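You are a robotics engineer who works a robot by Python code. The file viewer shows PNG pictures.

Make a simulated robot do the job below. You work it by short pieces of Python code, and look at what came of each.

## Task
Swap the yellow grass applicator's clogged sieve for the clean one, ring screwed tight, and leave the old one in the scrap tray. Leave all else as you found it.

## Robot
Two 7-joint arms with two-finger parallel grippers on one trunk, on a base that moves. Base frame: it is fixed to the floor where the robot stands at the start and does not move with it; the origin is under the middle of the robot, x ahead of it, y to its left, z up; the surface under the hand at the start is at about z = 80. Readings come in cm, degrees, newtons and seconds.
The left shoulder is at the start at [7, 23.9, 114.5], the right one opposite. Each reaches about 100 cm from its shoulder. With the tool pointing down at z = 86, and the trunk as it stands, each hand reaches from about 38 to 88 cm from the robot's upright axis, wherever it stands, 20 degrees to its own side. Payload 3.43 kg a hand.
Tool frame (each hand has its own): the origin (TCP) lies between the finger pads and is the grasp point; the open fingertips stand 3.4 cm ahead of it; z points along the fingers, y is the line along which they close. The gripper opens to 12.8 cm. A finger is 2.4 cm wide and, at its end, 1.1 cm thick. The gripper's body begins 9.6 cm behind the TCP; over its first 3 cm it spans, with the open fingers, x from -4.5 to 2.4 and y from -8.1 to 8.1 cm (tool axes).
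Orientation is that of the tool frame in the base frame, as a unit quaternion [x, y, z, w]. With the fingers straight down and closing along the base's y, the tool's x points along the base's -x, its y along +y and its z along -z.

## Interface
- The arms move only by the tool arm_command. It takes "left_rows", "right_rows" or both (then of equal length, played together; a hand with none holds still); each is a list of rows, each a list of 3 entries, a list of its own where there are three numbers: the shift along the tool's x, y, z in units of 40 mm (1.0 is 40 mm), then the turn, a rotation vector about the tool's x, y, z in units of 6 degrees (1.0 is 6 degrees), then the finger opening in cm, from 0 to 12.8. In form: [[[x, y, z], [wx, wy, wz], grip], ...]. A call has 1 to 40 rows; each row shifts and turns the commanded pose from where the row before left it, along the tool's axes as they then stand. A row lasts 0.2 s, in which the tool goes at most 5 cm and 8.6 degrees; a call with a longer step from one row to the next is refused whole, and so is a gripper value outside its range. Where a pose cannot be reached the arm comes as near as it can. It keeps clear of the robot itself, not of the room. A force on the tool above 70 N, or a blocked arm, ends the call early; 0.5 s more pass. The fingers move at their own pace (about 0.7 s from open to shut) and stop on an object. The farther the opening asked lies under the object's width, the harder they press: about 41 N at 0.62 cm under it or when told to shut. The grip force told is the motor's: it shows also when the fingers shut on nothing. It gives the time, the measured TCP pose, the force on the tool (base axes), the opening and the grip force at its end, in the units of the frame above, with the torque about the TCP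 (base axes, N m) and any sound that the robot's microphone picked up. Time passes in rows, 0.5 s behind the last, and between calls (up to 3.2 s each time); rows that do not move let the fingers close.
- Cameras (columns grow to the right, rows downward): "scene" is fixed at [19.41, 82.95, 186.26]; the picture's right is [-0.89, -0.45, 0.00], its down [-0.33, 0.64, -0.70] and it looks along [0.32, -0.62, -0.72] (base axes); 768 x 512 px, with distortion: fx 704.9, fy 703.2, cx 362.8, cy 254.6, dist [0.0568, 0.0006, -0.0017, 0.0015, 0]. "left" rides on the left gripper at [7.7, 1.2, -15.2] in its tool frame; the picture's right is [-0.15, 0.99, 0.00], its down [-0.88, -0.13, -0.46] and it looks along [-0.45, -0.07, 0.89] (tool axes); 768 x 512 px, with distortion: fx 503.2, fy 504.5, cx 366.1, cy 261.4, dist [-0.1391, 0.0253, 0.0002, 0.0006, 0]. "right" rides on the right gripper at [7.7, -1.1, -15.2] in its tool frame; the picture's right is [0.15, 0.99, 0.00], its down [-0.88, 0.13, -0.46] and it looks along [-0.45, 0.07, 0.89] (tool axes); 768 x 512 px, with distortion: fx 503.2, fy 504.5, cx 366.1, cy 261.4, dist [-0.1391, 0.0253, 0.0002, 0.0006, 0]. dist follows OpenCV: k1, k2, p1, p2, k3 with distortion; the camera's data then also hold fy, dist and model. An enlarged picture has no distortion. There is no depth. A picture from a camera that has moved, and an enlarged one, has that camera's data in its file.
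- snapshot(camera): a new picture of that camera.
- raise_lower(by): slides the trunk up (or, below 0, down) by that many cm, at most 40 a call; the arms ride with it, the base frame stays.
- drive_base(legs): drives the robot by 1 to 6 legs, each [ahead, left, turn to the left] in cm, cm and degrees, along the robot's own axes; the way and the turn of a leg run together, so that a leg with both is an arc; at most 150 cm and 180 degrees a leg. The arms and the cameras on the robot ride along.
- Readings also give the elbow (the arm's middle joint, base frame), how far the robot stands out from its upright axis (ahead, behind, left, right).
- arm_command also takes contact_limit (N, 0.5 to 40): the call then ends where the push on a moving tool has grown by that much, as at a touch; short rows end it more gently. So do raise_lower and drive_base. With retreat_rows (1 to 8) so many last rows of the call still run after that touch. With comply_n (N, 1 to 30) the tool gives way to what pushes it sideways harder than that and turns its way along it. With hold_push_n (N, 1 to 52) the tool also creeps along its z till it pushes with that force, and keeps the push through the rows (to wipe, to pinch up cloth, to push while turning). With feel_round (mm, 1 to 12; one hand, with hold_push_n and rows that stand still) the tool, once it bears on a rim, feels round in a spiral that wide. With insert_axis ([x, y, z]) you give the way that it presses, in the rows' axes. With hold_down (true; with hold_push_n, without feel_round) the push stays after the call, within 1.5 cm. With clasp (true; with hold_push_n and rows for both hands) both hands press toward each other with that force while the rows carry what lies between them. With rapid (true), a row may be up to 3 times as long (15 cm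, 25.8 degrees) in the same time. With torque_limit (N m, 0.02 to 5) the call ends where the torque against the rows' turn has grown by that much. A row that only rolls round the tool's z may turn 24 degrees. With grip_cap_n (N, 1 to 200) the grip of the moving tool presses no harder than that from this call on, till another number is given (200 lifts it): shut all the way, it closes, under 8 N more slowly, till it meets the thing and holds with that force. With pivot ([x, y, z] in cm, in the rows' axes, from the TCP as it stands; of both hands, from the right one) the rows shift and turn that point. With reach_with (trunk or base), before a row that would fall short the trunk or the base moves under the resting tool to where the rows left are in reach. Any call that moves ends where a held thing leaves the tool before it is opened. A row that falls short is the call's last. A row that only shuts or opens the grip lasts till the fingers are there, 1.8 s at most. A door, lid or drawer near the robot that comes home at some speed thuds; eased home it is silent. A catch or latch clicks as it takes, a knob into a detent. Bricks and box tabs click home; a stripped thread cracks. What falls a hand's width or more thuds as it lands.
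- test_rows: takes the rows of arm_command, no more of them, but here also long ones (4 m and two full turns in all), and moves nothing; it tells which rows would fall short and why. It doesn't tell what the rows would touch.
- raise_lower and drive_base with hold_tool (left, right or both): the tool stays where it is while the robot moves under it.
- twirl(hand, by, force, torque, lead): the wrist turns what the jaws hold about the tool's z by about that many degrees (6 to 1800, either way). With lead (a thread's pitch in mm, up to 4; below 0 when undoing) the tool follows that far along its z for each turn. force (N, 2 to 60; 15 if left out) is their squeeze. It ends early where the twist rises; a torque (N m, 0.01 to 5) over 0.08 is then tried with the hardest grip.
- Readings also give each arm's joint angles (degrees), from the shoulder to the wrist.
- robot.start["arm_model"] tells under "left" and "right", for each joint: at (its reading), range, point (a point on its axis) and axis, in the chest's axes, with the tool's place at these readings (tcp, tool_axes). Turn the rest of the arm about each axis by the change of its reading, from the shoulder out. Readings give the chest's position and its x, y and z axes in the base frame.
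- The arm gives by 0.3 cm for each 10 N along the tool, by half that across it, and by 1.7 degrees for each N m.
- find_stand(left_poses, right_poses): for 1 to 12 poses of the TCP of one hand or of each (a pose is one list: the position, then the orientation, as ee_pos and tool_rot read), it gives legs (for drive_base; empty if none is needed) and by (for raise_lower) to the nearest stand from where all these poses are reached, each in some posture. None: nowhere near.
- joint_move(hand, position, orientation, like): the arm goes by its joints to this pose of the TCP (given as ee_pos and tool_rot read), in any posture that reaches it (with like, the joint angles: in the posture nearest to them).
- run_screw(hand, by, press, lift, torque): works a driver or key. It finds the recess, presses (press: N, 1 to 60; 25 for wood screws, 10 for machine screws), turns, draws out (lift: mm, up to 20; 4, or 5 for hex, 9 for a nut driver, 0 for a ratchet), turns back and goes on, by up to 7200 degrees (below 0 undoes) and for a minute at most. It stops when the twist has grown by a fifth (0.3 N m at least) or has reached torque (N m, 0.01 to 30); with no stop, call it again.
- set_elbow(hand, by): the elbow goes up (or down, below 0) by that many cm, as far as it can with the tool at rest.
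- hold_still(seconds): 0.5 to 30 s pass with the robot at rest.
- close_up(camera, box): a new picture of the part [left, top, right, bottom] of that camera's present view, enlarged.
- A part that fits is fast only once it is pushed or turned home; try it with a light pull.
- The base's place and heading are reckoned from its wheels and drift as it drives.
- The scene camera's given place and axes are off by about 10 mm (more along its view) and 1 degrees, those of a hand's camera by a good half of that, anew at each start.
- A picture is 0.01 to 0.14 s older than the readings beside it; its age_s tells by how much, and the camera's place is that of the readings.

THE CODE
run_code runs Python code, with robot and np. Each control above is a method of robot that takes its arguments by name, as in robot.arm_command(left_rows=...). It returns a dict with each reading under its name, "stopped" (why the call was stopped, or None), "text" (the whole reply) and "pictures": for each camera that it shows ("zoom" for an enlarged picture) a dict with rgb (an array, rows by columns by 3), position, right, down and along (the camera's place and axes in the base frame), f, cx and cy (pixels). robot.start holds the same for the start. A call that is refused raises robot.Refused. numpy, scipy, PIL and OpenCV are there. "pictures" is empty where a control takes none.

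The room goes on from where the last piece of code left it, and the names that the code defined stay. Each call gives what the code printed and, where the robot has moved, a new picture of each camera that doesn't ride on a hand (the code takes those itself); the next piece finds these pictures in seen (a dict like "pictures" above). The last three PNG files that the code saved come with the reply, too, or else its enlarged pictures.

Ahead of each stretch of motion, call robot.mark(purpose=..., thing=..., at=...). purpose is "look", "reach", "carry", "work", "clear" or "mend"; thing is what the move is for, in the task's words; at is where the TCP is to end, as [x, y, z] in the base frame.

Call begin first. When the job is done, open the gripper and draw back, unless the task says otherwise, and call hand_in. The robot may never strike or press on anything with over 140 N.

Request:
begin()

```text
The code runs in /workdir/runs/start0.
t: 0.0
left_ee_pos: [39.83, 39.76, 112.0]
left_tool_rot: [-0.001, 1.0, 0.001, 0.0]
left_contact_force: [-0.2, -0.9, 0.0]
left_moment: [0.0, 0.03, -0.02]
left_width: 12.8
left_grasp_force: 0.0
left_joint angles: [-3.5, 124.9, 18.1, 125.2, 125.9, -80.2, 38.9]
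left_elbow: [11.52, 58.5, 139.4]
right_ee_pos: [69.67, -1.75, 118.39]
right_tool_rot: [-0.001, 1.0, 0.0, 0.0]
right_contact_force: [-0.4, -0.2, -0.1]
right_moment: [-0.01, -0.02, -0.04]
right_width: 12.8
right_grasp_force: 0.2
right_joint angles: [110.4, 4.8, -81.0, 52.4, -79.7, 110.4, -128.9]
right_elbow: [47.14, -24.34, 130.18]
trunk travel left (down, up): [-62.5, 31.5]
robot x, y, heading: [0.04, 0.36, -0.1]
stands out: [75.4, 29.9, 67.6, 32.2]
chest position: [0.44, 0.16, 114.43]
chest axes: [[1.0, 0.0, -0.0036], [0.0, 1.0, -0.0016], [0.0036, 0.0016, 1.0]]
at 0 s; pictures: scene
```

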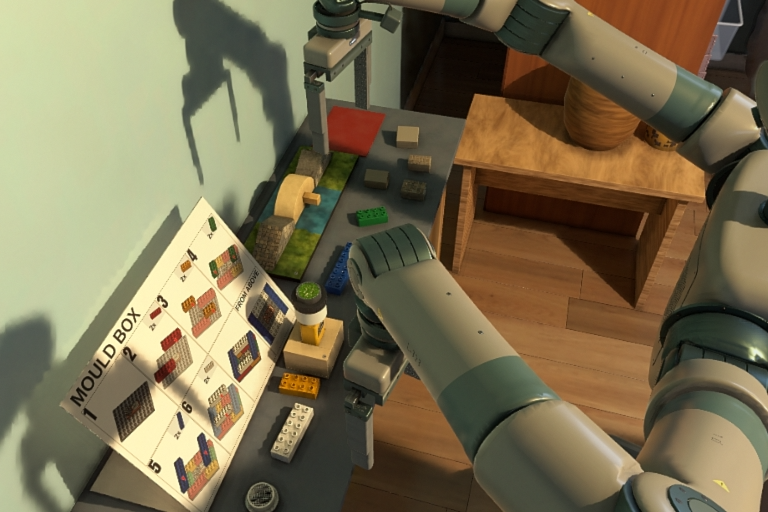

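```python
from PIL import Image
import json
def save(p,name):
    Image.fromarray(p['rgb']).save(name)
print(robot.start.keys())
for c in ['left','right']:
    r=robot.snapshot(camera=c)
    p=r['pictures'][c]
    save(p,f'{c}0.png')
    print({k:v for k,v in p.items() if k!='rgb'})
r=robot.close_up(camera='scene',box=[230,260,410,380])
save(r['pictures']['zoom'],'z0.png')
print({k:v for k,v in r['pictures']['zoom'].items() if k!='rgb'})
print(robot.start['arm_model'])
```

```text
dict_keys(['stopped', 'text', 't', 'left_ee_pos', 'left_tool_rot', 'left_contact_force', 'left_moment', 'left_width', 'left_grasp_force', 'left_joint angles', 'left_elbow', 'right_ee_pos', 'right_tool_rot', 'right_contact_force', 'right_moment', 'right_width', 'right_grasp_force', 'right_joint angles', 'right_elbow', 'trunk travel left (down, up)', 'robot x, y, heading', 'stands out', 'chest position', 'chest axes', 'pictures', 'arm_model'])
{'position': array([ 32.13,  40.8 , 127.16]), 'right': array([ 0.1453,  0.9894, -0.001 ]), 'down': array([ 0.8813, -0.129 ,  0.4546]), 'along': array([ 0.4497, -0.067 , -0.8906]), 'f': 503.2, 'cx': 366.1, 'cy': 261.4, 'fy': 504.5, 'dist': array([-0.1391,  0.0253,  0.0002,  0.0006,  0.    ]), 'model': 'radial', 'age_s': 0.093}
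{'position': array([ 61.99,  -2.8 , 133.65]), 'right': array([-0.1477,  0.989 , -0.0012]), 'down': array([0.8802, 0.132 , 0.456 ]), 'along': array([ 0.4511,  0.0664, -0.89  ]), 'f': 503.2, 'cx': 366.1, 'cy': 261.4, 'fy': 504.5, 'dist': array([-0.1391,  0.0253,  0.0002,  0.0006,  0.    ]), 'model': 'radial', 'age_s': 0.091}
{'position': array([ 19.41,  82.95, 186.26]), 'right': array([-0.8911, -0.4537,  0.    ]), 'down': array([-0.3257,  0.6398, -0.6961]), 'along': array([ 0.3158, -0.6203, -0.7179]), 'f': 3003.7, 'cx': 566.0, 'cy': -23.2, 'age_s': 0.107}
{'left': {'at': [-3.46, 124.92, 18.12, 125.24, 125.93, -80.19, 38.95], 'range': [[-66.0, 170.0], [-23.0, 147.0], [-147.0, 147.0], [2.0, 144.0], [-164.0, 164.0], [-115.0, 115.0], [-172.0, 172.0]], 'point': [[6.59, 16.14, 0.09], [6.59, 23.76, 0.1], [7.0, 34.28, 7.46], [11.12, 58.26, 25.3], [21.29, 53.45, 25.4], [38.88, 39.3, 21.58], [38.91, 39.31, 16.08]], 'axis': [[0.0, -1.0, -0.0016], [0.9984, 0.0001, -0.0567], [-0.0324, -0.819, -0.5729], [0.2663, 0.5454, -0.7947], [-0.7681, 0.6182, 0.1669], [-0.6278, -0.7784, -0.0062], [-0.0067, -0.0026, 1.0]], 'slides': [False, False, False, False, False, False, False], 'tcp': [39.03, 39.36, -2.02], 'tool_axes': [[-1.0, -0.001, -0.0067], [-0.001, 1.0, 0.0026], [0.0067, 0.0026, -1.0]]}, 'right': {'at': [110.44, 4.81, -80.99, 52.38, -79.74, 110.42, -128.93], 'range': [[-66.0, 170.0], [-23.0, 147.0], [-147.0, 147.0], [2.0, 144.0], [-164.0, 164.0], [-115.0, 115.0], [-172.0, 172.0]], 'point': [[6.59, -16.52, 0.03], [6.59, -24.13, 0.02], [18.57, -25.22, 4.53], [46.61, -24.54, 15.64], [55.29, -18.88, 20.02], [68.73, -2.22, 28.14], [68.76, -2.2, 22.64]], 'axis': [[0.0, -1.0, -0.0016], [0.3526, 0.0015, -0.9358], [0.9325, -0.0845, 0.3512], [-0.3605, -0.1576, 0.9193], [0.5869, 0.7278, 0.3549], [-0.7776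, 0.6287, -0.0034], [0.0067, 0.0028, -1.0]], 'slides': [False, False, False, False, False, False, False], 'tcp': [68.88, -2.15, 4.54], 'tool_axes': [[-1.0, 0.0005, -0.0066], [0.0005, 1.0, 0.0028], [0.0067, 0.0028, -1.0]]}}
at 0 s; pictures: left0.png, right0.png, z0.png
```

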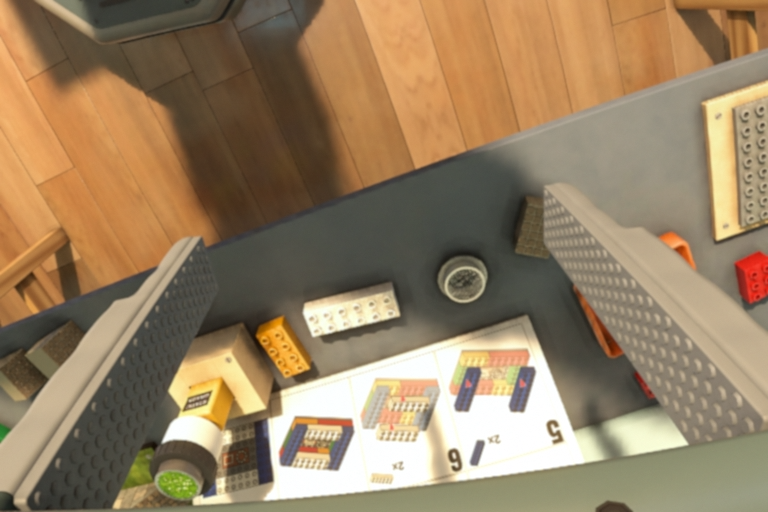

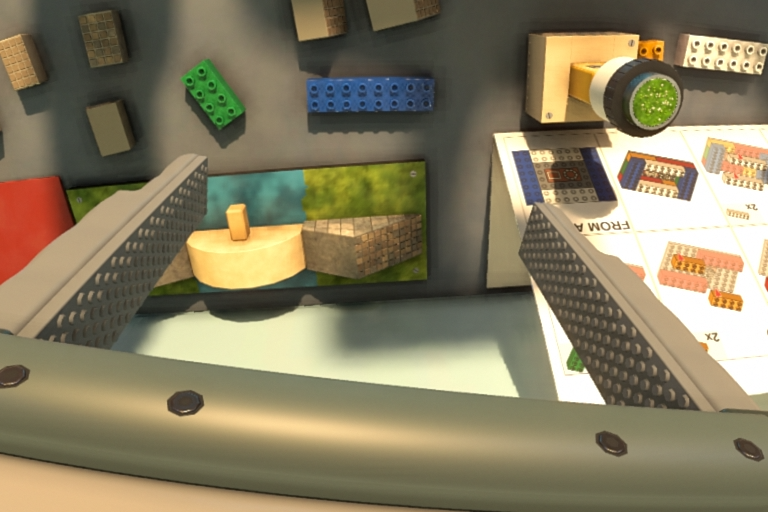

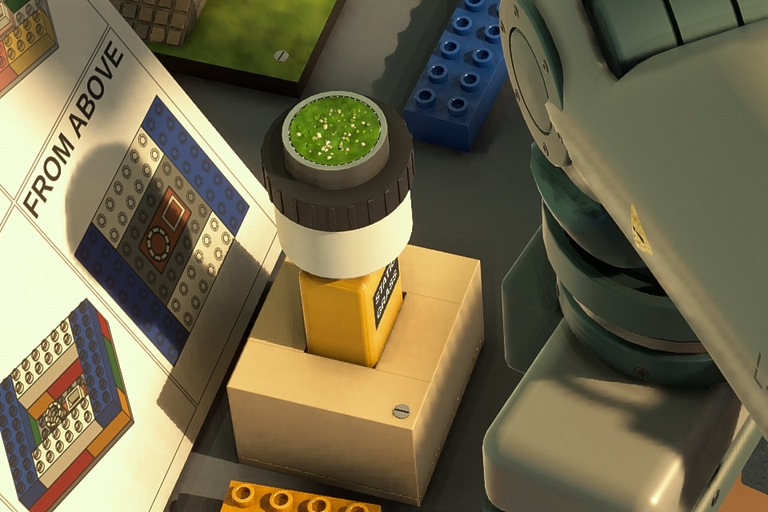

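```python
def zoom(cam,box,name):
    r=robot.close_up(camera=cam,box=box)
    p=r['pictures']['zoom']; save(p,name); return p
zA=zoom('left',[400,220,550,320],'a.png')
zB=zoom('right',[550,20,730,140],'b.png')
zC=zoom('left',[100,350,340,510],'c.png')
```

```text
at 0 s; pictures: a.png, b.png, c.png
```

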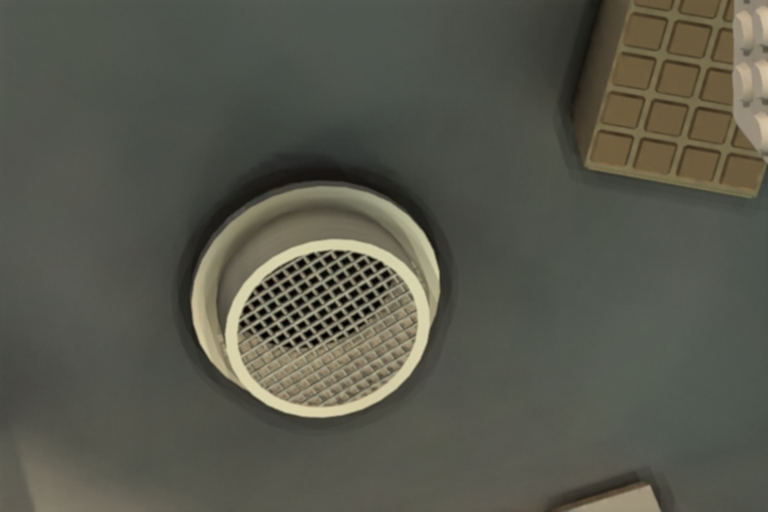

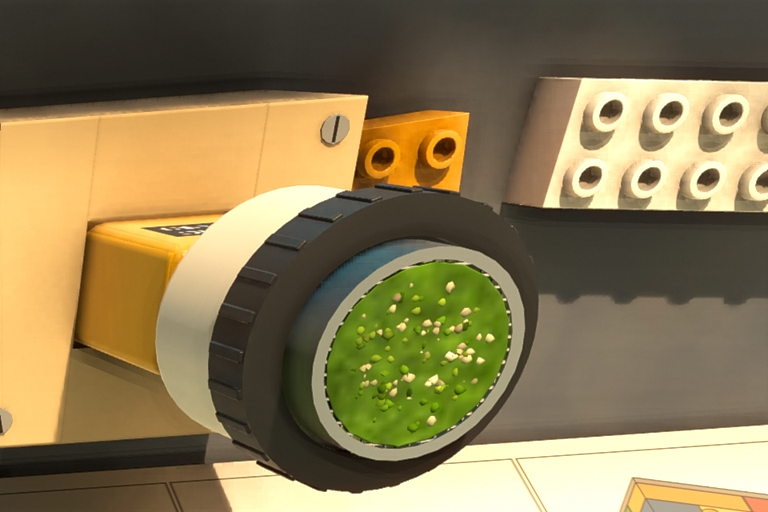

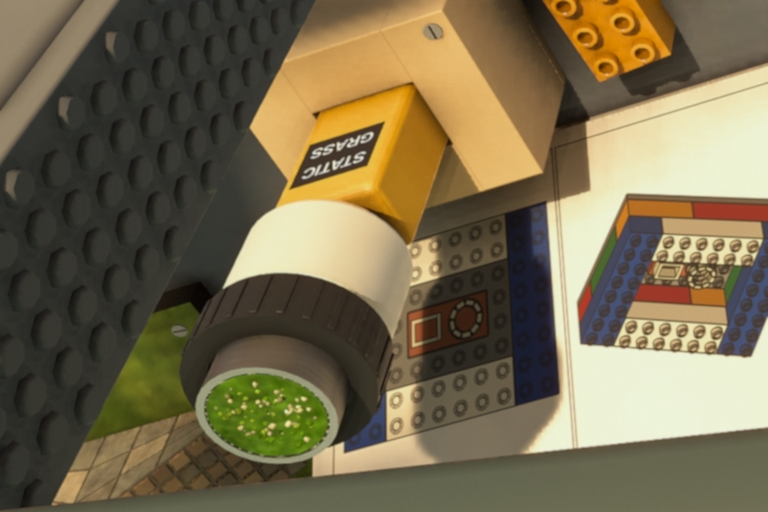

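```python
zD=zoom('scene',[200,432,320,512],'a.png')
zE=zoom('left',[500,180,768,400],'b.png')
zF=zoom('scene',[262,268,358,332],'c.png')
```

```text
at 0 s; pictures: a.png, b.png, c.png
```

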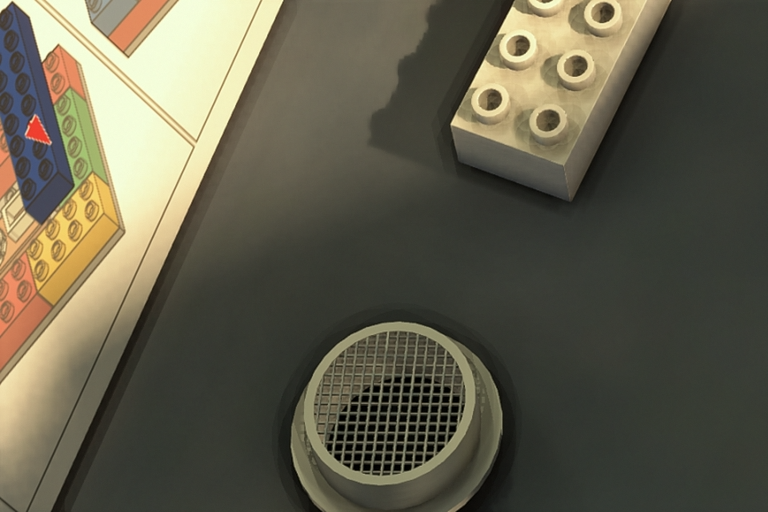

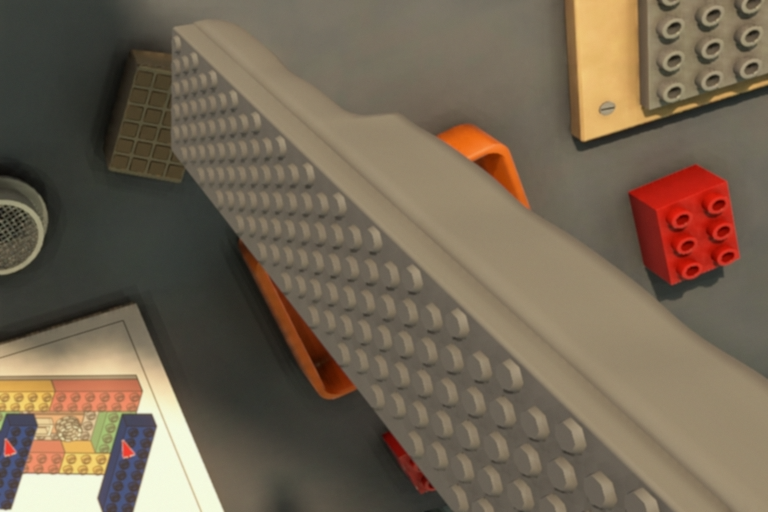

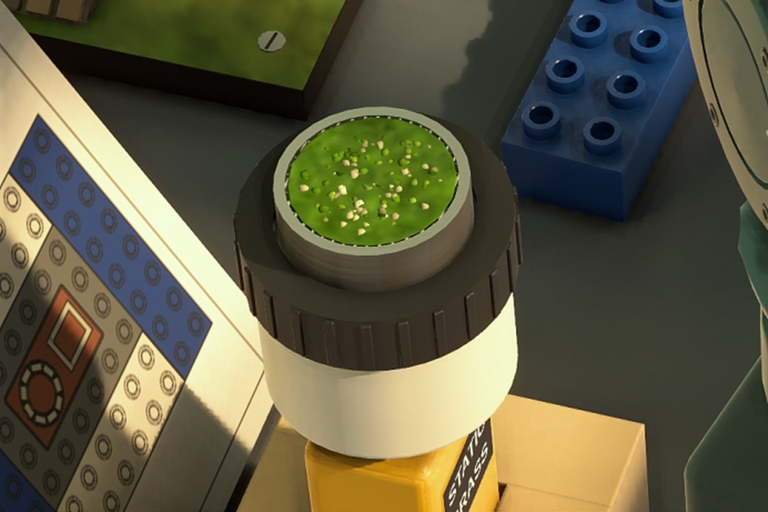

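```python
import cv2
from scipy.optimize import least_squares
from scipy.spatial.transform import Rotation as R
def ray(p,u,v):
    fx=p['f']; fy=p.get('fy',fx)
    if p.get('dist') is not None and 'dist' in p:
        K=np.array([[fx,0,p['cx']],[0,fy,p['cy']],[0,0,1]])
        x,y=cv2.undistortPointsIter(np.array([[[u,v]]],float),K,np.array(p['dist'],float),None,None,(3,100,1e-9))[0,0]
    else:
        x=(u-p['cx'])/fx; y=(v-p['cy'])/fy
    d=x*np.array(p['right'])+y*np.array(p['down'])+np.array(p['along'])
    return np.array(p['position'],float),d/np.linalg.norm(d)
def proj(p,X):
    X=np.atleast_2d(X)-np.array(p['position'])
    c=np.stack([X@np.array(p['right']),X@np.array(p['down']),X@np.array(p['along'])],1)
    x=c[:,0]/c[:,2]; y=c[:,1]/c[:,2]
    if 'dist' in p and p['dist'] is not None:
        k1,k2,p1,p2,k3=p['dist']; r2=x*x+y*y; s=1+k1*r2+k2*r2**2+k3*r2**3
        x,y=x*s+2*p1*x*y+p2*(r2+2*x*x), y*s+p1*(r2+2*y*y)+2*p2*x*y
    return np.stack([x*p['f']+p['cx'],y*p.get('fy',p['f'])+p['cy']],1)
def onz(p,u,v,z):
    o,d=ray(p,u,v); return o+d*(z-o[2])/d[2]
def tri(*obs):
    A=np.zeros((3,3));b=np.zeros(3);rs=[]
    for p,u,v in obs:
        o,d=ray(p,u,v);M=np.eye(3)-np.outer(d,d);A+=M;b+=M@o;rs.append((o,M))
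    X=np.linalg.solve(A,b)
    return X.round(2),[round(float(np.linalg.norm(M@(X-o))),2) for o,M in rs]
S0=robot.start['pictures']['scene']
L0=robot.snapshot(camera='left')['pictures']['left']
R0=robot.snapshot(camera='right')['pictures']['right']
print('old sieve top',tri((zB,418,353),(zC,267,414),(zF,373,181)), tri((zB,418,353),(zC,267,414)))
print('clean top',tri((zA,327,328),(zD,390,403)))
print('screw block',tri((zB,335,129),(zC,433,32)), )
z0=zoom('scene',[230,260,410,380],'a.png')
print('screw block',tri((zB,335,129),(zC,433,32),(z0,401,411)) )
print('white brick corner', tri((zB,504,205),(zD,0,0)))
for nm,p,u,v in [('tray',zE,330,397),('tray',zE,470,125),('tray',zE,240,243)]:
    print(nm,onz(p,u,v,82))
```

```text
old sieve top (array([63.81, 18.81, 98.71]), [0.63, 1.58, 1.59]) (array([64.76, 18.89, 98.7 ]), [0.85, 0.85])
clean top (array([55.42, 46.95, 86.16]), [1.11, 1.11])
screw block (array([60.87, 21.82, 86.74]), [0.83, 0.83])
screw block (array([59.93, 21.76, 86.61]), [0.54, 1.65, 1.75])
white brick corner (array([66.96, 36.72, 75.8 ]), [6.83, 6.83])
tray [71.41823661 63.98448122 82.        ]
tray [56.21093962 69.10142361 82.        ]
tray [61.09917976 58.81201994 82.        ]
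at 0 s; pictures: a.png
```

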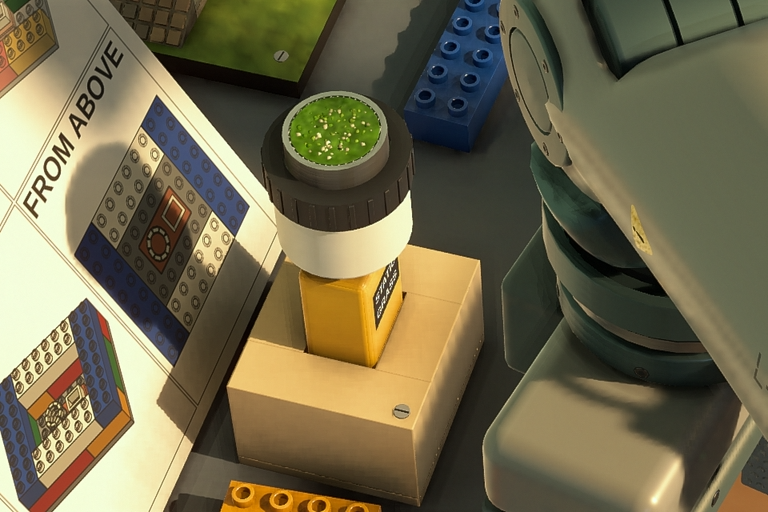

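```python
zl1=zoom('left',[200,270,410,410],'a.png')
zr1=zoom('right',[510,0,768,172],'b.png')
zs1=zoom('scene',[210,345,405,475],'c.png')
```

```text
at 0 s; pictures: a.png, b.png, c.png
```

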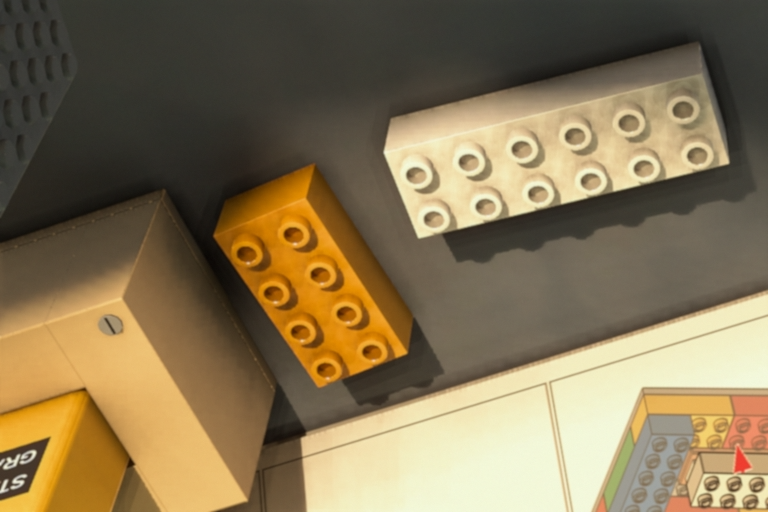

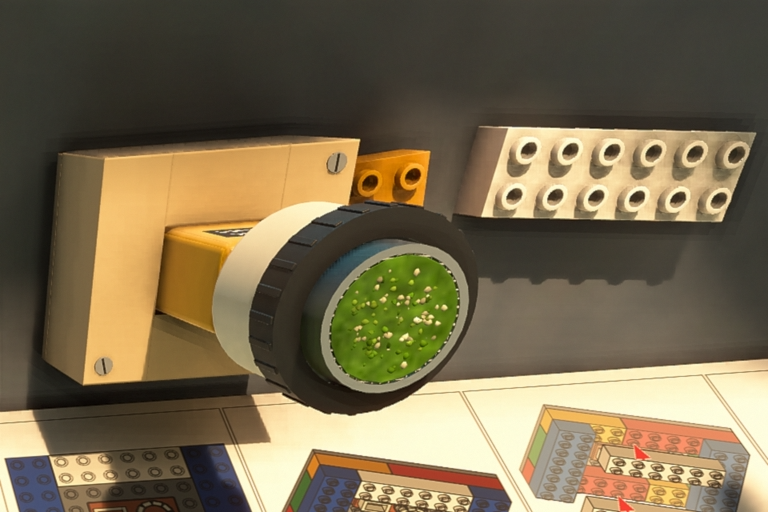

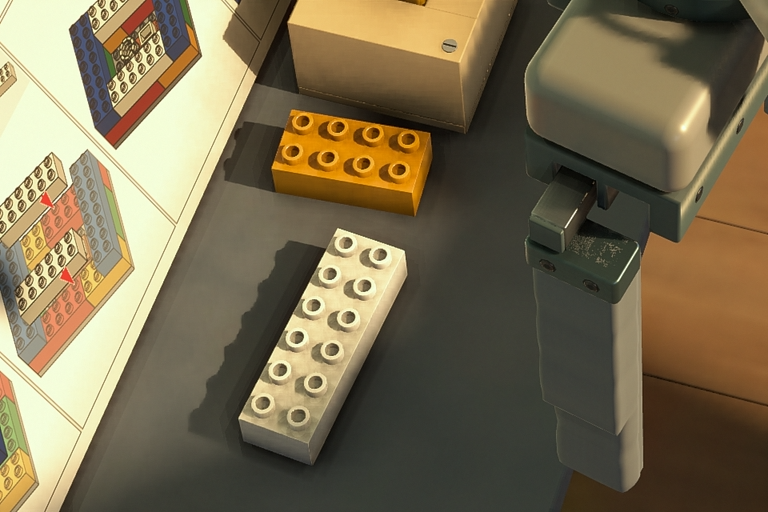

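```python
zrf1=zoom('right',[60,135,300,295],'a.png')
zrf2=zoom('right',[480,185,720,345],'b.png')
zsf=zoom('scene',[270,60,420,160],'c.png')
def tool_T(pos,q):
    return np.array(pos,float),R.from_quat(q).as_matrix()
st=robot.start
pR,RR=tool_T(st['right_ee_pos'],st['right_tool_rot'])
for p in (zrf1,zrf2,zsf):
    print([ (sx,sy,proj(p,pR+RR@np.array([1.2*sx,6.4*sy,3.4]))[0].round(0).tolist()) for sx in(-1,1) for sy in(-1,1)])
```

```text
[(-1, -1, [482.0, 301.0]), (-1, 1, [1391.0, 422.0]), (1, -1, [482.0, 132.0]), (1, 1, [1440.0, 266.0])]
[(-1, -1, [-799.0, 146.0]), (-1, 1, [87.0, 264.0]), (1, -1, [-799.0, -19.0]), (1, 1, [135.0, 113.0])]
[(-1, -1, [343.0, 254.0]), (-1, 1, [153.0, 458.0]), (1, -1, [405.0, 272.0]), (1, 1, [219.0, 479.0])]
at 0 s; pictures: a.png, b.png, c.png
```

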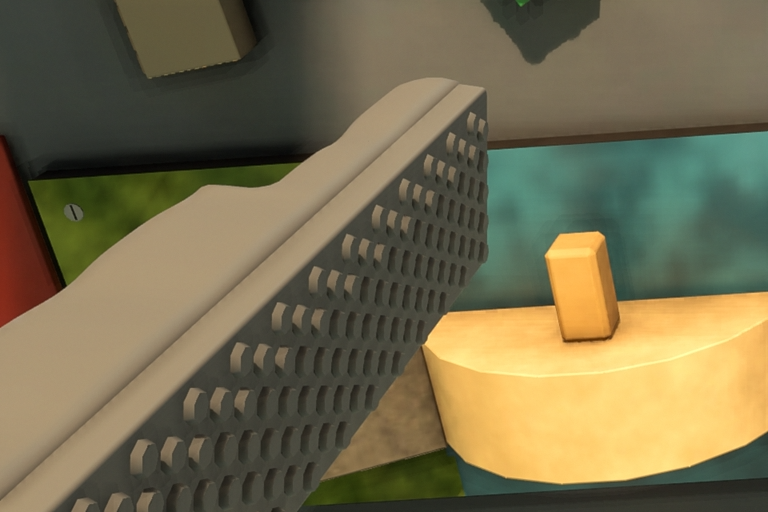

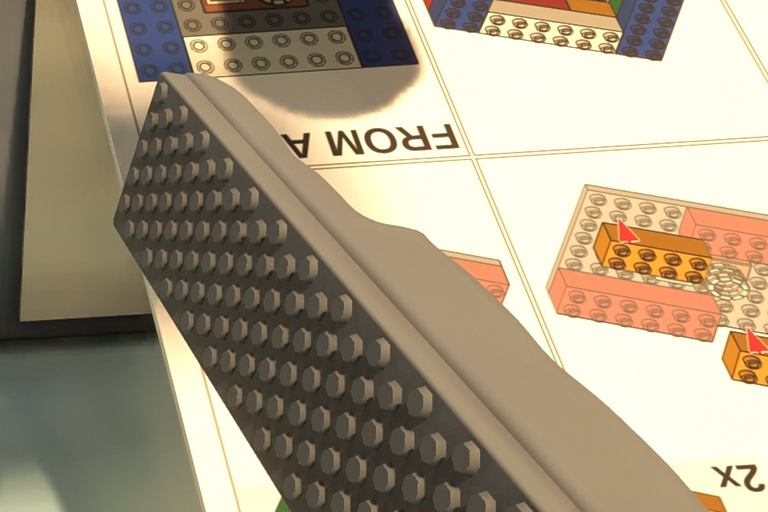

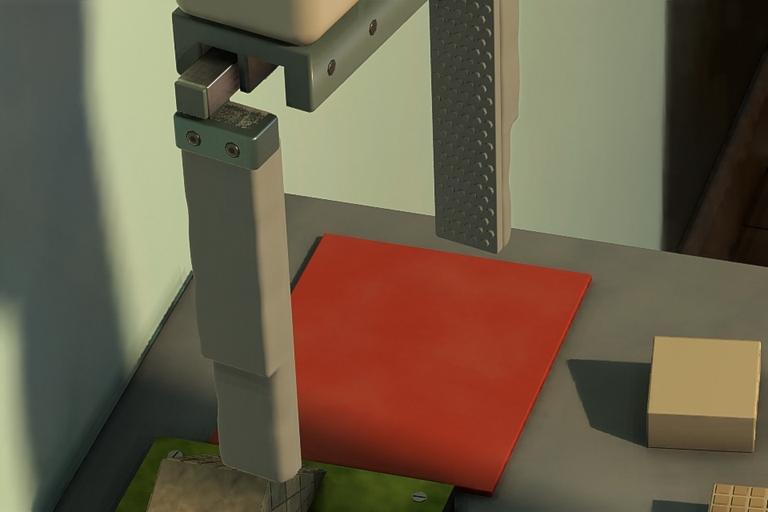

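```python
zlf1=zoom('left',[70,215,310,375],'a.png')
zlf2=zoom('left',[480,165,720,325],'b.png')
zs2=zoom('scene',[255,170,450,300],'c.png')
pL,RL=tool_T(st['left_ee_pos'],st['left_tool_rot'])
for p in (zlf1,zlf2,zs1):
    print([ (sx,sy,proj(p,pL+RL@np.array([1.2*sx,6.4*sy,3.4]))[0].round(0).tolist()) for sx in(-1,1) for sy in(-1,1)])
```

```text
[(-1, -1, [506.0, 176.0]), (-1, 1, [1427.0, 54.0]), (1, -1, [456.0, 19.0]), (1, 1, [1427.0, -117.0])]
[(-1, -1, [-742.0, 332.0]), (-1, 1, [145.0, 215.0]), (1, -1, [-790.0, 181.0]), (1, 1, [145.0, 50.0])]
[(-1, -1, [698.0, 99.0]), (-1, 1, [518.0, 408.0]), (1, -1, [763.0, 126.0]), (1, 1, [588.0, 441.0])]
at 0 s; pictures: a.png, b.png, c.png
```

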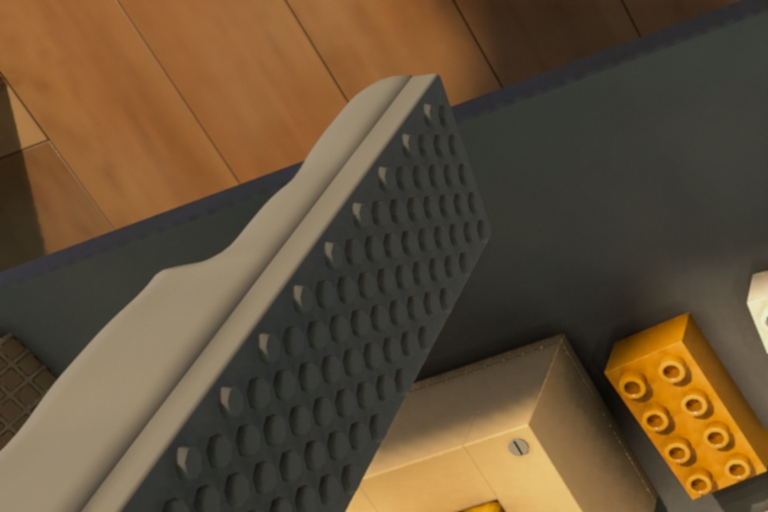

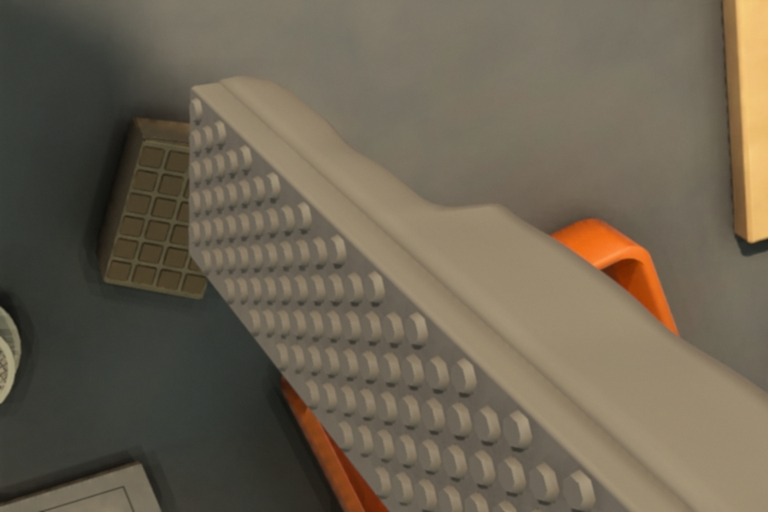

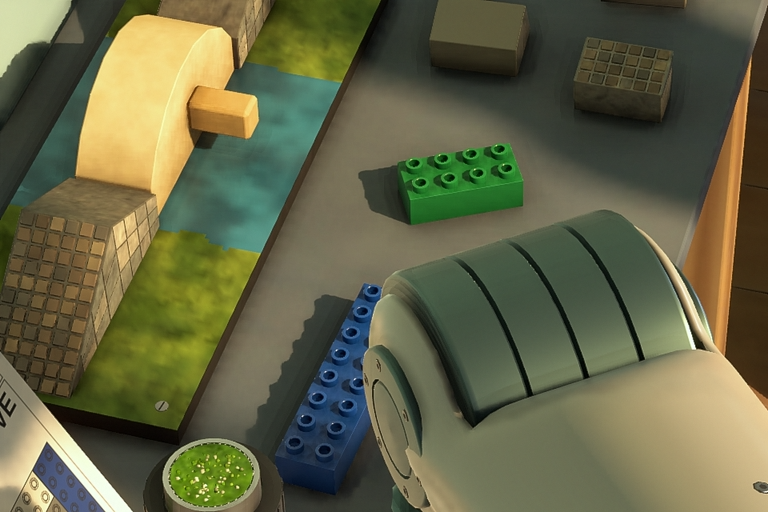

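```python
zr2=zoom('right',[165,20,465,220],'a.png')
zl2=zoom('left',[270,345,570,512],'b.png')
zs3=zoom('scene',[130,325,370,512],'c.png')
```

```text
at 0 s; pictures: a.png, b.png, c.png
```

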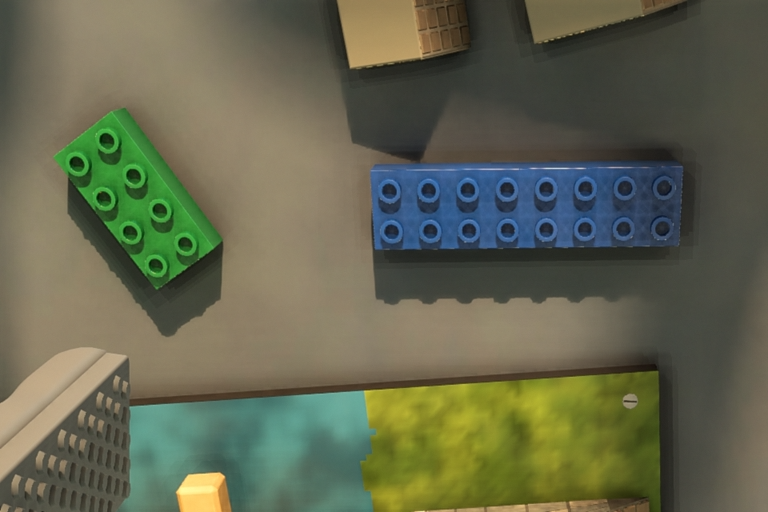

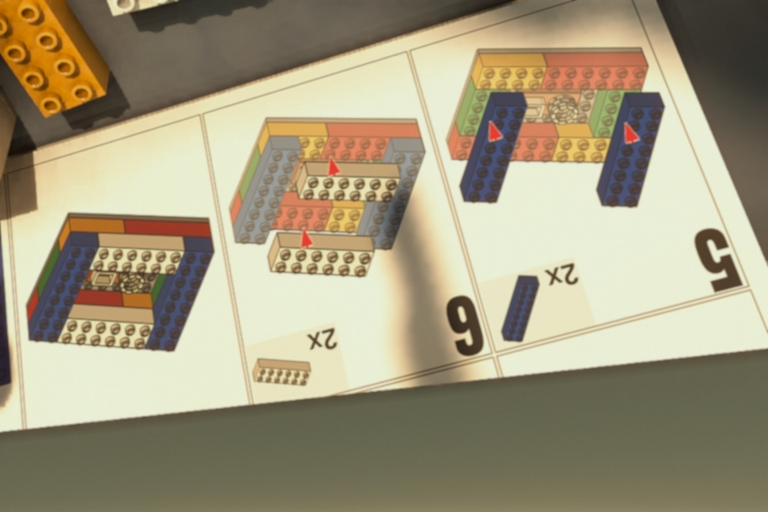

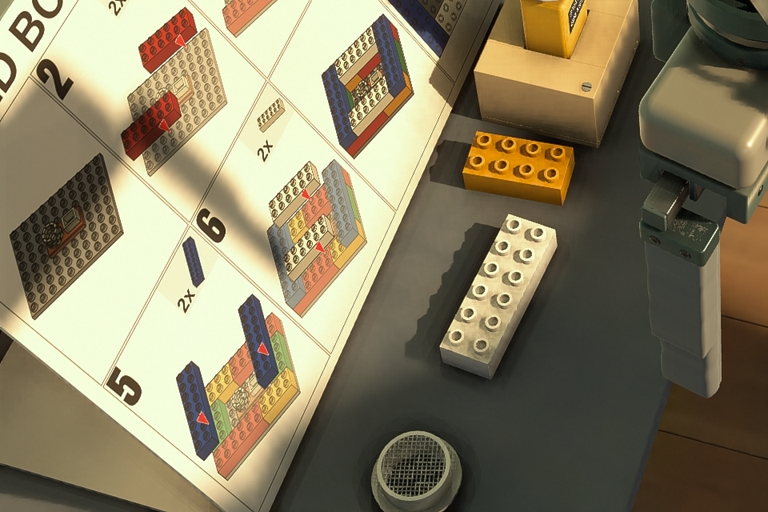

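```python
OBS=[]  # (name, cam, pic, u, v, sigma)
def add(name,cam,p,u,v,s=1.5): OBS.append((name,cam,{k:x for k,x in p.items() if k!='rgb'},u,v,s))
wl=[(417,174),(469,160),(522,148),(575,135),(629,122),(683,109),(434,218),(486,205),(538,192),(591,180),(644,167),(698,154)]
wr=[(526,151),(568,151.5),(610,152),(652,153),(694,154),(736,154.5),(512,196),(553,197),(594,197.5),(635,198.5),(676,199.5),(717,200.5)]
ws=[(380,255),(365,286),(348,318),(332,349),(315,383),(298,416),(345,243),(329,274),(313,305),(296,337),(279,370),(262,404)]
for i in (0,2,5,6,9,11):
    add(f'stud_w{i}','left',zl1,*wl[i]);add(f'stud_w{i}','right',zr1,*wr[i]);add(f'stud_w{i}','scene',zs1,*ws[i])
for n,a,b,c in [('stud_o0',(247,252),(369,182),(408,138)),('stud_o1',(294,232),(411,177),(399,169)),('bscrew',(111,325),(336,162),(450,45.5)),('bcorner',(123,297),(360,139),(460,62))]:
    add(n,'left',zl1,*a);add(n,'right',zr1,*b);add(n,'scene',zs1,*c)
for n,a,b in [('stud_g0',(77,163),(499,149)),('stud_g1',(107,140),(506,168)),('stud_g2',(156,265),(413,163)),('stud_g3',(185,243),(420,182)),('stud_b0',(664,188),(324,451)),('stud_b1',(662,229),(294,444)),('stud_b2',(391,231),(372,290)),('dscrew',(630,401),(161,406))]:
    add(n,'right',zr2,*a);add(n,'scene',zs2,*b)
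for n,a,b in [('sh0',(495,354),(193,222)),('sh1',(410,50),(331,353)),('sh2',(202,115),(396,209)),('sh3',(749,288),(104,385))]:
    add(n,'left',zl2,*a);add(n,'scene',zs3,*b)
add('clean','left',zA,327,328,2);add('clean','scene',zD,390,403,2)
add('old','left',zC,267,414,2.5);add('old','right',zB,418,353,2.5);add('old','scene',zF,373,181,2.5)
FOBS=[] # (cam,pic,handpos,handR,sx,sy,halfwidth,u,v,s)
def addf(cam,p,hp,hR,sx,sy,u,v,s=3,hw=6.4): FOBS.append((cam,{k:x for k,x in p.items() if k!='rgb'},hp,hR,sx,sy,hw,u,v,s))
addf('right',zrf1,pR,RR,1,-1,487,88);addf('right',zrf1,pR,RR,-1,-1,487,262);addf('right',zrf2,pR,RR,1,1,162,72);addf('right',zrf2,pR,RR,-1,1,113,222)
addf('left',zlf1,pL,RL,1,-1,438,73);addf('left',zlf1,pL,RL,-1,-1,490,236);addf('left',zlf2,pL,RL,1,1,191,87);addf('left',zlf2,pL,RL,-1,1,190,252)
addf('scene',zsf,pR,RR,-1,-1,436,236,4);addf('scene',zsf,pR,RR,1,-1,497,253,4)
CAMS=['scene','left','right']
def corr(p,d):
    M=np.stack([p['right'],p['down'],p['along']],1)
    u,_,vt=np.linalg.svd(M);M=u@vt
    M2=M@R.from_rotvec(np.radians(d[:3])).as_matrix()
    q=dict(p);q['position']=np.array(p['position'])+M@d[3:6];q['right'],q['down'],q['along']=M2.T
    return q
def BA(verbose=True):
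    names=sorted({o[0] for o in OBS})
    X0=[tri(*[(o[2],o[3],o[4]) for o in OBS if o[0]==n])[0] for n in names]
    x0=np.r_[np.zeros(18),1.2,0,3.4,82.3,np.ravel(X0)]
    def f(x):
        D={c:x[6*i:6*i+6] for i,c in enumerate(CAMS)};P=dict(zip(names,x[22:].reshape(-1,3)))
        r=[]
        for n,c,p,u,v,s in OBS: r+=list((proj(corr(p,D[c]),P[n])[0]-[u,v])/s)
        for c,p,hp,hR,sx,sy,hw,u,v,s in FOBS: r+=list((proj(corr(p,D[c]),hp+hR@np.array([sx*x[18],sy*(hw+x[19]),x[20]]))[0]-[u,v])/s)
        for n in names:
            if n.startswith('stud'): r.append((P[n][2]-x[21])/0.03)
        r+=list(D['scene']/[1,1,1,1,1,1.5])+list(D['left']/0.6)+list(D['right']/0.6)
        r+=[(x[18]-1.2)/0.1,x[19]/0.08,(x[20]-3.4)/0.1]
        return np.array(r)
    s=least_squares(f,x0);x=s.x
    D={c:x[6*i:6*i+6] for i,c in enumerate(CAMS)};P=dict(zip(names,x[22:].reshape(-1,3)))
    sd=np.sqrt(np.diag(np.linalg.inv(s.jac.T@s.jac)))
    if verbose:
        print('cost',s.cost,'n',len(s.fun),'fing',x[18:22].round(2))
        for i,c in enumerate(CAMS): print(c,D[c].round(2),sd[6*i:6*i+6].round(2))
        for i,n in enumerate(names): print(n,P[n].round(2),sd[22+3*i:25+3*i].round(2))
        k=len(OBS)*2
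        print('big',[(OBS[i//2][0],OBS[i//2][1],round(s.fun[i],1)) for i in range(k) if abs(s.fun[i])>2], s.fun[k:k+2*len(FOBS)].round(1))
    return D,P
D,P=BA()
print(np.linalg.norm(P['stud_w0']-P['stud_w5'])/5,np.linalg.norm(P['stud_b1']-P['stud_b2'])/7)
```

```text
cost 12.403305039630364 n 174 fing [1.180e+00 8.000e-02 3.370e+00 8.203e+01]
scene [-0.28 -1.44 -0.43  0.09 -0.51  2.18] [0.15 0.28 0.22 0.54 0.35 0.5 ]
left [ 0.47 -0.11  0.57 -0.14 -0.53  1.03] [0.31 0.32 0.11 0.12 0.12 0.18]
right [-0.23  0.03  0.42 -0.25  0.48  0.19] [0.32 0.21 0.13 0.08 0.12 0.19]
bcorner [60.23 22.57 85.31] [0.18 0.12 0.3 ]
bscrew [61.06 22.   85.36] [0.18 0.12 0.3 ]
clean [57.88 46.74 82.15] [0.21 0.21 0.36]
dscrew [78.19  4.59 80.99] [0.24 0.12 0.34]
old [65.04 19.01 97.44] [0.13 0.1  0.23]
sh0 [72.65 44.29 92.57] [0.26 0.18 0.34]
sh1 [66.33 42.98 81.16] [0.26 0.21 0.41]
sh2 [68.52 33.08 81.14] [0.29 0.19 0.44]
sh3 [70.75 54.06 92.41] [0.24 0.23 0.32]
stud_b0 [68.84  4.16 82.03] [0.21 0.11 0.33]
stud_b1 [70.43  4.41 82.03] [0.21 0.11 0.33]
stud_b2 [72.13 -6.73 82.04] [0.22 0.15 0.33]
stud_g0 [ 71.26 -19.54  82.03] [0.22 0.22 0.33]
stud_g1 [ 70.21 -18.34  82.03] [0.21 0.21 0.33]
stud_g2 [ 74.9  -16.36  82.03] [0.23 0.2  0.33]
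stud_g3 [ 73.83 -15.17  82.03] [0.23 0.2  0.33]
stud_o0 [61.46 25.23 82.04] [0.2  0.13 0.33]
stud_o1 [61.02 26.76 82.03] [0.2  0.14 0.33]
stud_w0 [59.56 30.77 82.03] [0.2  0.14 0.33]
stud_w11 [60.16 38.95 82.03] [0.21 0.17 0.33]
stud_w2 [59.15 33.96 82.03] [0.2  0.15 0.33]
stud_w5 [58.56 38.74 82.04] [0.2  0.17 0.33]
stud_w6 [61.14 30.96 82.03] [0.2  0.15 0.33]
stud_w9 [60.56 35.74 82.03] [0.2  0.16 0.33]
big [] [-0.2  0.8  0.2 -0.5 -0.2 -0.6  0.2  0.2 -0.2  0.4  0.4 -0.7 -0.2 -0.5
  0.   0.9 -0.1 -0.2  0.1  0.2]
1.606396115068059 1.6097510724943314
at 0 s; pictures: none, as the robot has not moved
```

```python
DIST=[('stud_w0','stud_w5',8.0),('stud_w6','stud_w11',8.0),('stud_b1','stud_b2',11.2)]
def BA(verbose=True,show=None):
    names=sorted({o[0] for o in OBS})
    X0=[tri(*[(o[2],o[3],o[4]) for o in OBS if o[0]==n])[0] for n in names]
    x0=np.r_[np.zeros(18),1.2,0,3.4,82.3,np.ravel(X0)]
    def f(x):
        D={c:x[6*i:6*i+6] for i,c in enumerate(CAMS)};P=dict(zip(names,x[22:].reshape(-1,3)))
        r=[]
        for n,c,p,u,v,s in OBS: r+=list((proj(corr(p,D[c]),P[n])[0]-[u,v])/s)
        for c,p,hp,hR,sx,sy,hw,u,v,s in FOBS: r+=list((proj(corr(p,D[c]),hp+hR@np.array([sx*x[18],sy*(hw+x[19]),x[20]]))[0]-[u,v])/s)
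        for n in names:
            if n.startswith('stud'): r.append((P[n][2]-x[21])/0.03)
        for a,b,d in DIST: r.append((np.linalg.norm(P[a]-P[b])-d)/0.03)
        r+=list(D['scene']/[1,1,1,1,1,1.5])+list(D['left']/0.6)+list(D['right']/0.6)
        r+=[(x[18]-1.2)/0.1,x[19]/0.08,(x[20]-3.4)/0.1]
        return np.array(r)
    s=least_squares(f,x0);x=s.x
    D={c:x[6*i:6*i+6] for i,c in enumerate(CAMS)};P=dict(zip(names,x[22:].reshape(-1,3)))
    sd=np.sqrt(np.diag(np.linalg.inv(s.jac.T@s.jac)))
    if verbose:
        print('cost',s.cost,'n',len(s.fun),'fing',x[18:22].round(2))
        for i,c in enumerate(CAMS): print(c,D[c].round(2),sd[6*i:6*i+6].round(2))
        for i,n in enumerate(names):
            if not n.startswith('stud') and not n.startswith('sh'): print(n,P[n].round(2),sd[22+3*i:25+3*i].round(2))
        k=len(OBS)*2
        print('big',[(OBS[i//2][0],OBS[i//2][1],round(s.fun[i],1)) for i in range(k) if abs(s.fun[i])>2], s.fun[k:k+2*len(FOBS)].round(1))
    return D,P
D,P=BA()
def circ(c,r,z,n=120):
    a=np.linspace(0,2*np.pi,n);return np.stack([c[0]+r*np.cos(a),c[1]+r*np.sin(a),np.full(n,z)],1)
def overlay(p,cam,curves,name):
    im=p['rgb'].copy();q=corr(p,D[cam])
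    cols=[(255,0,0),(0,255,255),(255,0,255),(255,255,0),(0,0,255),(0,255,0)]
    for i,c in enumerate(curves):
        uv=proj(q,c)
        for u,v in uv:
            if 0<=u<768 and 0<=v<512: cv2.circle(im,(int(round(u)),int(round(v))),1,cols[i%6],-1)
    Image.fromarray(im).save(name)
def fitcirc(p,cam,pts,c,r0,z0,free='rz'):
    q=corr(p,D[cam])
    def f(x):
        return [np.linalg.norm(onz(q,u,v,x[1])[:2]-c[:2])-x[0] for u,v in pts]
    s=least_squares(f,[r0,z0]);return s.x.round(2),s.fun.round(2)
o=P['old']
print('sieve top',fitcirc(zF,'scene',[(274,185),(373,107),(472,178),(373,255)],o,2,97))
print('sieve/ring junction',fitcirc(zF,'scene',[(375,292),(300,272),(450,267)],o,2,96))
print('ring top',fitcirc(zF,'scene',[(375,323),(236,222),(518,205),(290,305),(460,296)],o,3,96))
print('ring bottom',fitcirc(zF,'scene',[(378,371),(300,354),(460,349),(258,318),(514,290)],o,3,94))
print('cup bottom',fitcirc(zF,'scene',[(385,459),(300,437),(480,424),(270,395),(516,370)],o,3,91))
c=P['clean']
print('clean top',fitcirc(zA,'left',[(226,335),(327,240),(430,318),(325,417)],c,2,82))
print('clean flange',fitcirc(zA,'left',[(192,298),(322,185),(440,285),(215,365),(240,211),(405,214)],c,2.4,80))
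```

```text
cost 12.76511913699806 n 177 fing [1.180e+00 7.000e-02 3.360e+00 8.221e+01]
scene [-0.27 -1.42 -0.47  0.06 -0.56  2.47] [0.15 0.27 0.21 0.53 0.34 0.36]
left [ 0.36 -0.26  0.57 -0.08 -0.56  1.06] [0.28 0.27 0.11 0.1  0.11 0.18]
right [-0.16  0.12  0.43 -0.29  0.5   0.22] [0.3  0.18 0.13 0.07 0.12 0.19]
bcorner [60.18 22.53 85.47] [0.17 0.11 0.23]
bscrew [61.02 21.97 85.51] [0.17 0.11 0.23]
clean [57.83 46.62 82.33] [0.2  0.16 0.3 ]
dscrew [78.1   4.61 81.15] [0.21 0.12 0.28]
old [65.   18.97 97.54] [0.12 0.09 0.19]
big [] [-0.2  0.8  0.1 -0.5 -0.2 -0.6  0.1  0.2 -0.2  0.4  0.4 -0.7 -0.2 -0.6
  0.1  0.9 -0.1 -0.2  0.1  0.2]
sieve top (array([ 2.02, 97.55]), array([ 0.03, -0.01, -0.01, -0.01]))
sieve/ring junction (array([ 2.27, 96.69]), array([ 0.,  0., -0.]))
ring top (array([ 2.91, 96.5 ]), array([ 0.02,  0.  , -0.01,  0.03, -0.04]))
ring bottom (array([ 2.88, 94.9 ]), array([-0.  ,  0.  ,  0.  ,  0.01, -0.01]))
cup bottom (array([ 2.7 , 91.76]), array([-0.  ,  0.09, -0.07,  0.02, -0.04]))
clean top (array([ 2.02, 82.43]), array([ 0.  ,  0.  , -0.01,  0.  ]))
clean flange (array([ 2.52, 81.  ]), array([-0.  , -0.01,  0.  ,  0.02,  0.04, -0.05]))
at 0 s; pictures: none, as the robot has not moved
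```

```python
cs=[circ(o,2.02,97.54),circ(o,2.02,96.4),circ(o,2.92,96.45),circ(o,2.92,94.92),circ(o,2.7,91.76)]
overlay(zB,'right',cs,'a.png');overlay(zC,'left',cs,'b.png')
zA2=zoom('left',[420,248,510,308],'c.png')
overlay(zA2,'left',[circ(c,2.02,82.4),circ(c,2.5,81.0),circ(c,2.02,81.0),circ(c,2.0,79.9)],'c.png')
```

```text
at 0 s; pictures: a.png, b.png, c.png
```

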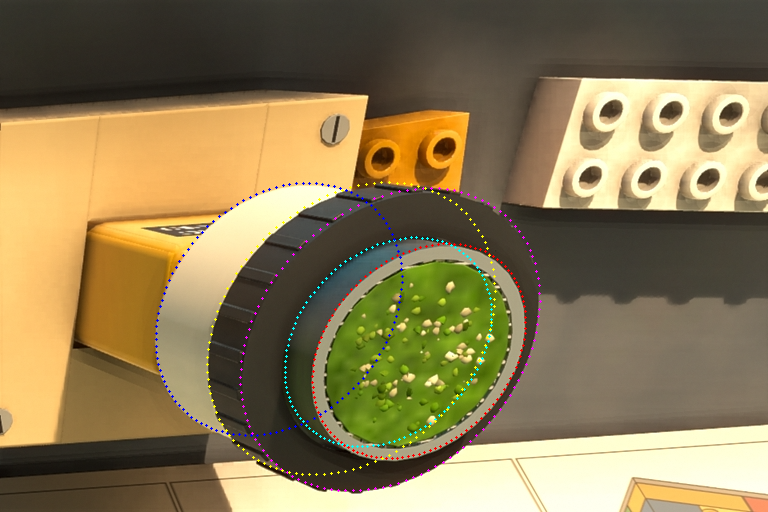

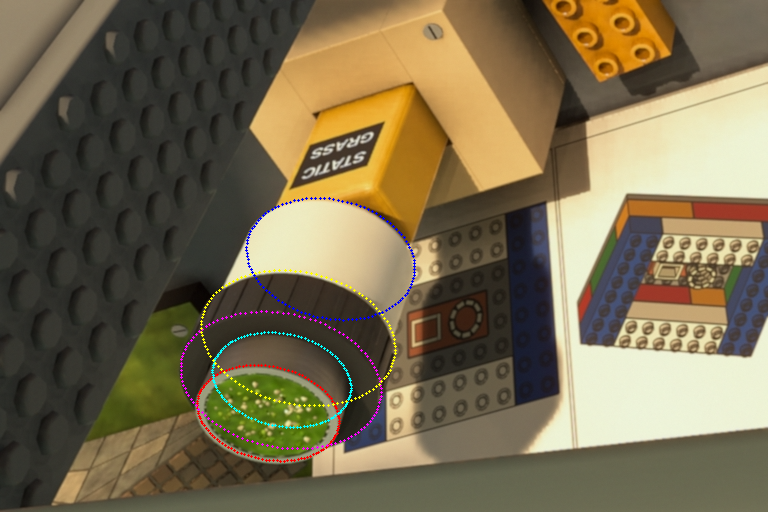

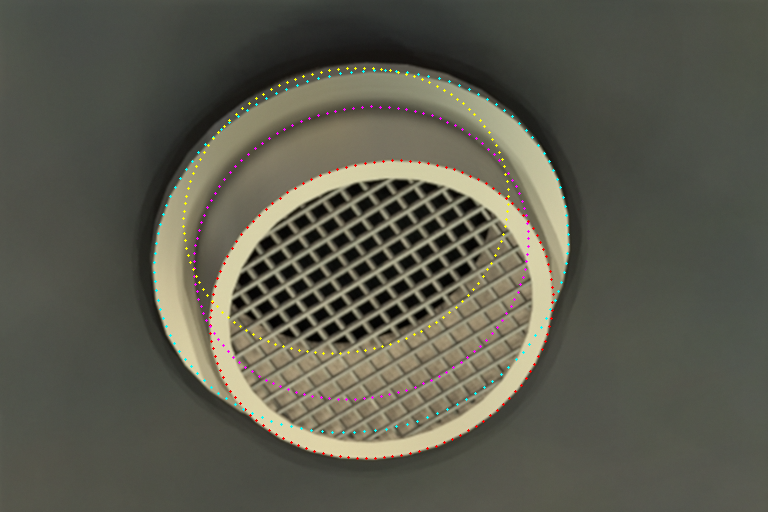

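```python
from scipy.spatial.transform import Slerp
from scipy.interpolate import PchipInterpolator
DOWN=R.from_quat([0,1,0,0])
def yaw(a): return R.from_euler('z',a,degrees=True)*DOWN
last=robot.start
def pose(h,r=None):
    r=r or last
    return np.array(r[h+'_ee_pos'],float),R.from_quat(r[h+'_tool_rot'])
def path(h,pts,rot=None,grip=None,n=None,v=3.2,start=None,g0=None,gfrac=(0,0.8)):
    p0,r0=start or pose(h)
    W=np.array([p0]+[np.array(p,float) for p in pts])
    s=np.r_[0,np.cumsum(np.linalg.norm(np.diff(W,axis=0),axis=1)+1e-6)]
    cur=PchipInterpolator(s,W) if len(W)>2 else (lambda t:np.stack([np.interp(t,s,W[:,i]) for i in range(3)],-1))
    rot=rot if rot is not None else r0
    ang=np.degrees((r0.inv()*rot).magnitude())
    if n is None: n=int(max(2,np.ceil(max(s[-1]/v,ang/6)*1.35)))
    t=np.linspace(0,1,n+1);e=0.35*t+0.65*(3*t*t-2*t**3)
    Ps=cur(e*s[-1]);Rs=Slerp([0,1],R.concatenate([r0,rot]))(np.clip(e,0,1))
    g0=last[h+'_width'] if g0 is None else g0
    rows=[]
    for i in range(n):
        d=Rs[i].inv().apply(Ps[i+1]-Ps[i])/4;w=np.degrees((Rs[i].inv()*Rs[i+1]).as_rotvec())/6
        g=g0+(grip-g0)*np.clip((t[i+1]-gfrac[0])/(gfrac[1]-gfrac[0]),0,1)
        rows.append([d.tolist(),w.tolist(),float(np.clip(g,0,12.8))])
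    return rows
def still(g,n=1): return [[[0,0,0],[0,0,0],g] for _ in range(n)]
def show(r,hs=('left','right')):
    global last
    last=r
    print('t',r['t'],'stopped',r['stopped'])
    for h in hs:
        p,q=pose(h,r);e=(q*DOWN.inv()).as_euler('xyz',degrees=True)
        print(h,p,'rpy',e.round(2),'F',r[h+'_contact_force'],'M',r[h+'_moment'],'w',r[h+'_width'],'gf',r[h+'_grasp_force'],'q',r[h+'_joint angles'],'elb',r[h+'_elbow'])
    for l in r['text'].split('\n'):
        if not any(l.startswith(k) for k in ('left_','right_','t:','trunk','robot x','stands','chest')): print('  >',l)
for a in (0,30,60):
    rows=path('right',[(65,19,105),(65,19,98.2)],yaw(a),8)
    print(a,len(rows),robot.test_rows(right_rows=rows)['text'])
for tgt in [(65,19,99.7),(57.8,46.6,84.6),(62,66,86)]:
    print(tgt,robot.test_rows(left_rows=path('left',[tgt],yaw(0),6))['text'])
```

```text
0 14 every row is in reach
30 14 every row is in reach
60 14 right hand would fall short: row 13, 14 (row 13: joint 7 at its end (1 is at the shoulder); short by 0.9 cm and 2.0 degrees; another posture of the arm reaches the last pose; with reach_with the robot looks for a place from which the rows are in reach)
(65, 19, 99.7) left hand would fall short: row 15 (row 15: joint 1, 2 at its end (1 is at the shoulder); short by 1.3 cm and 0.0 degrees; another posture of the arm reaches the last pose; with reach_with the robot looks for a place from which the rows are in reach)
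(57.8, 46.6, 84.6) every row is in reach
(62, 66, 86) every row is in reach
at 0 s; pictures: scene
```

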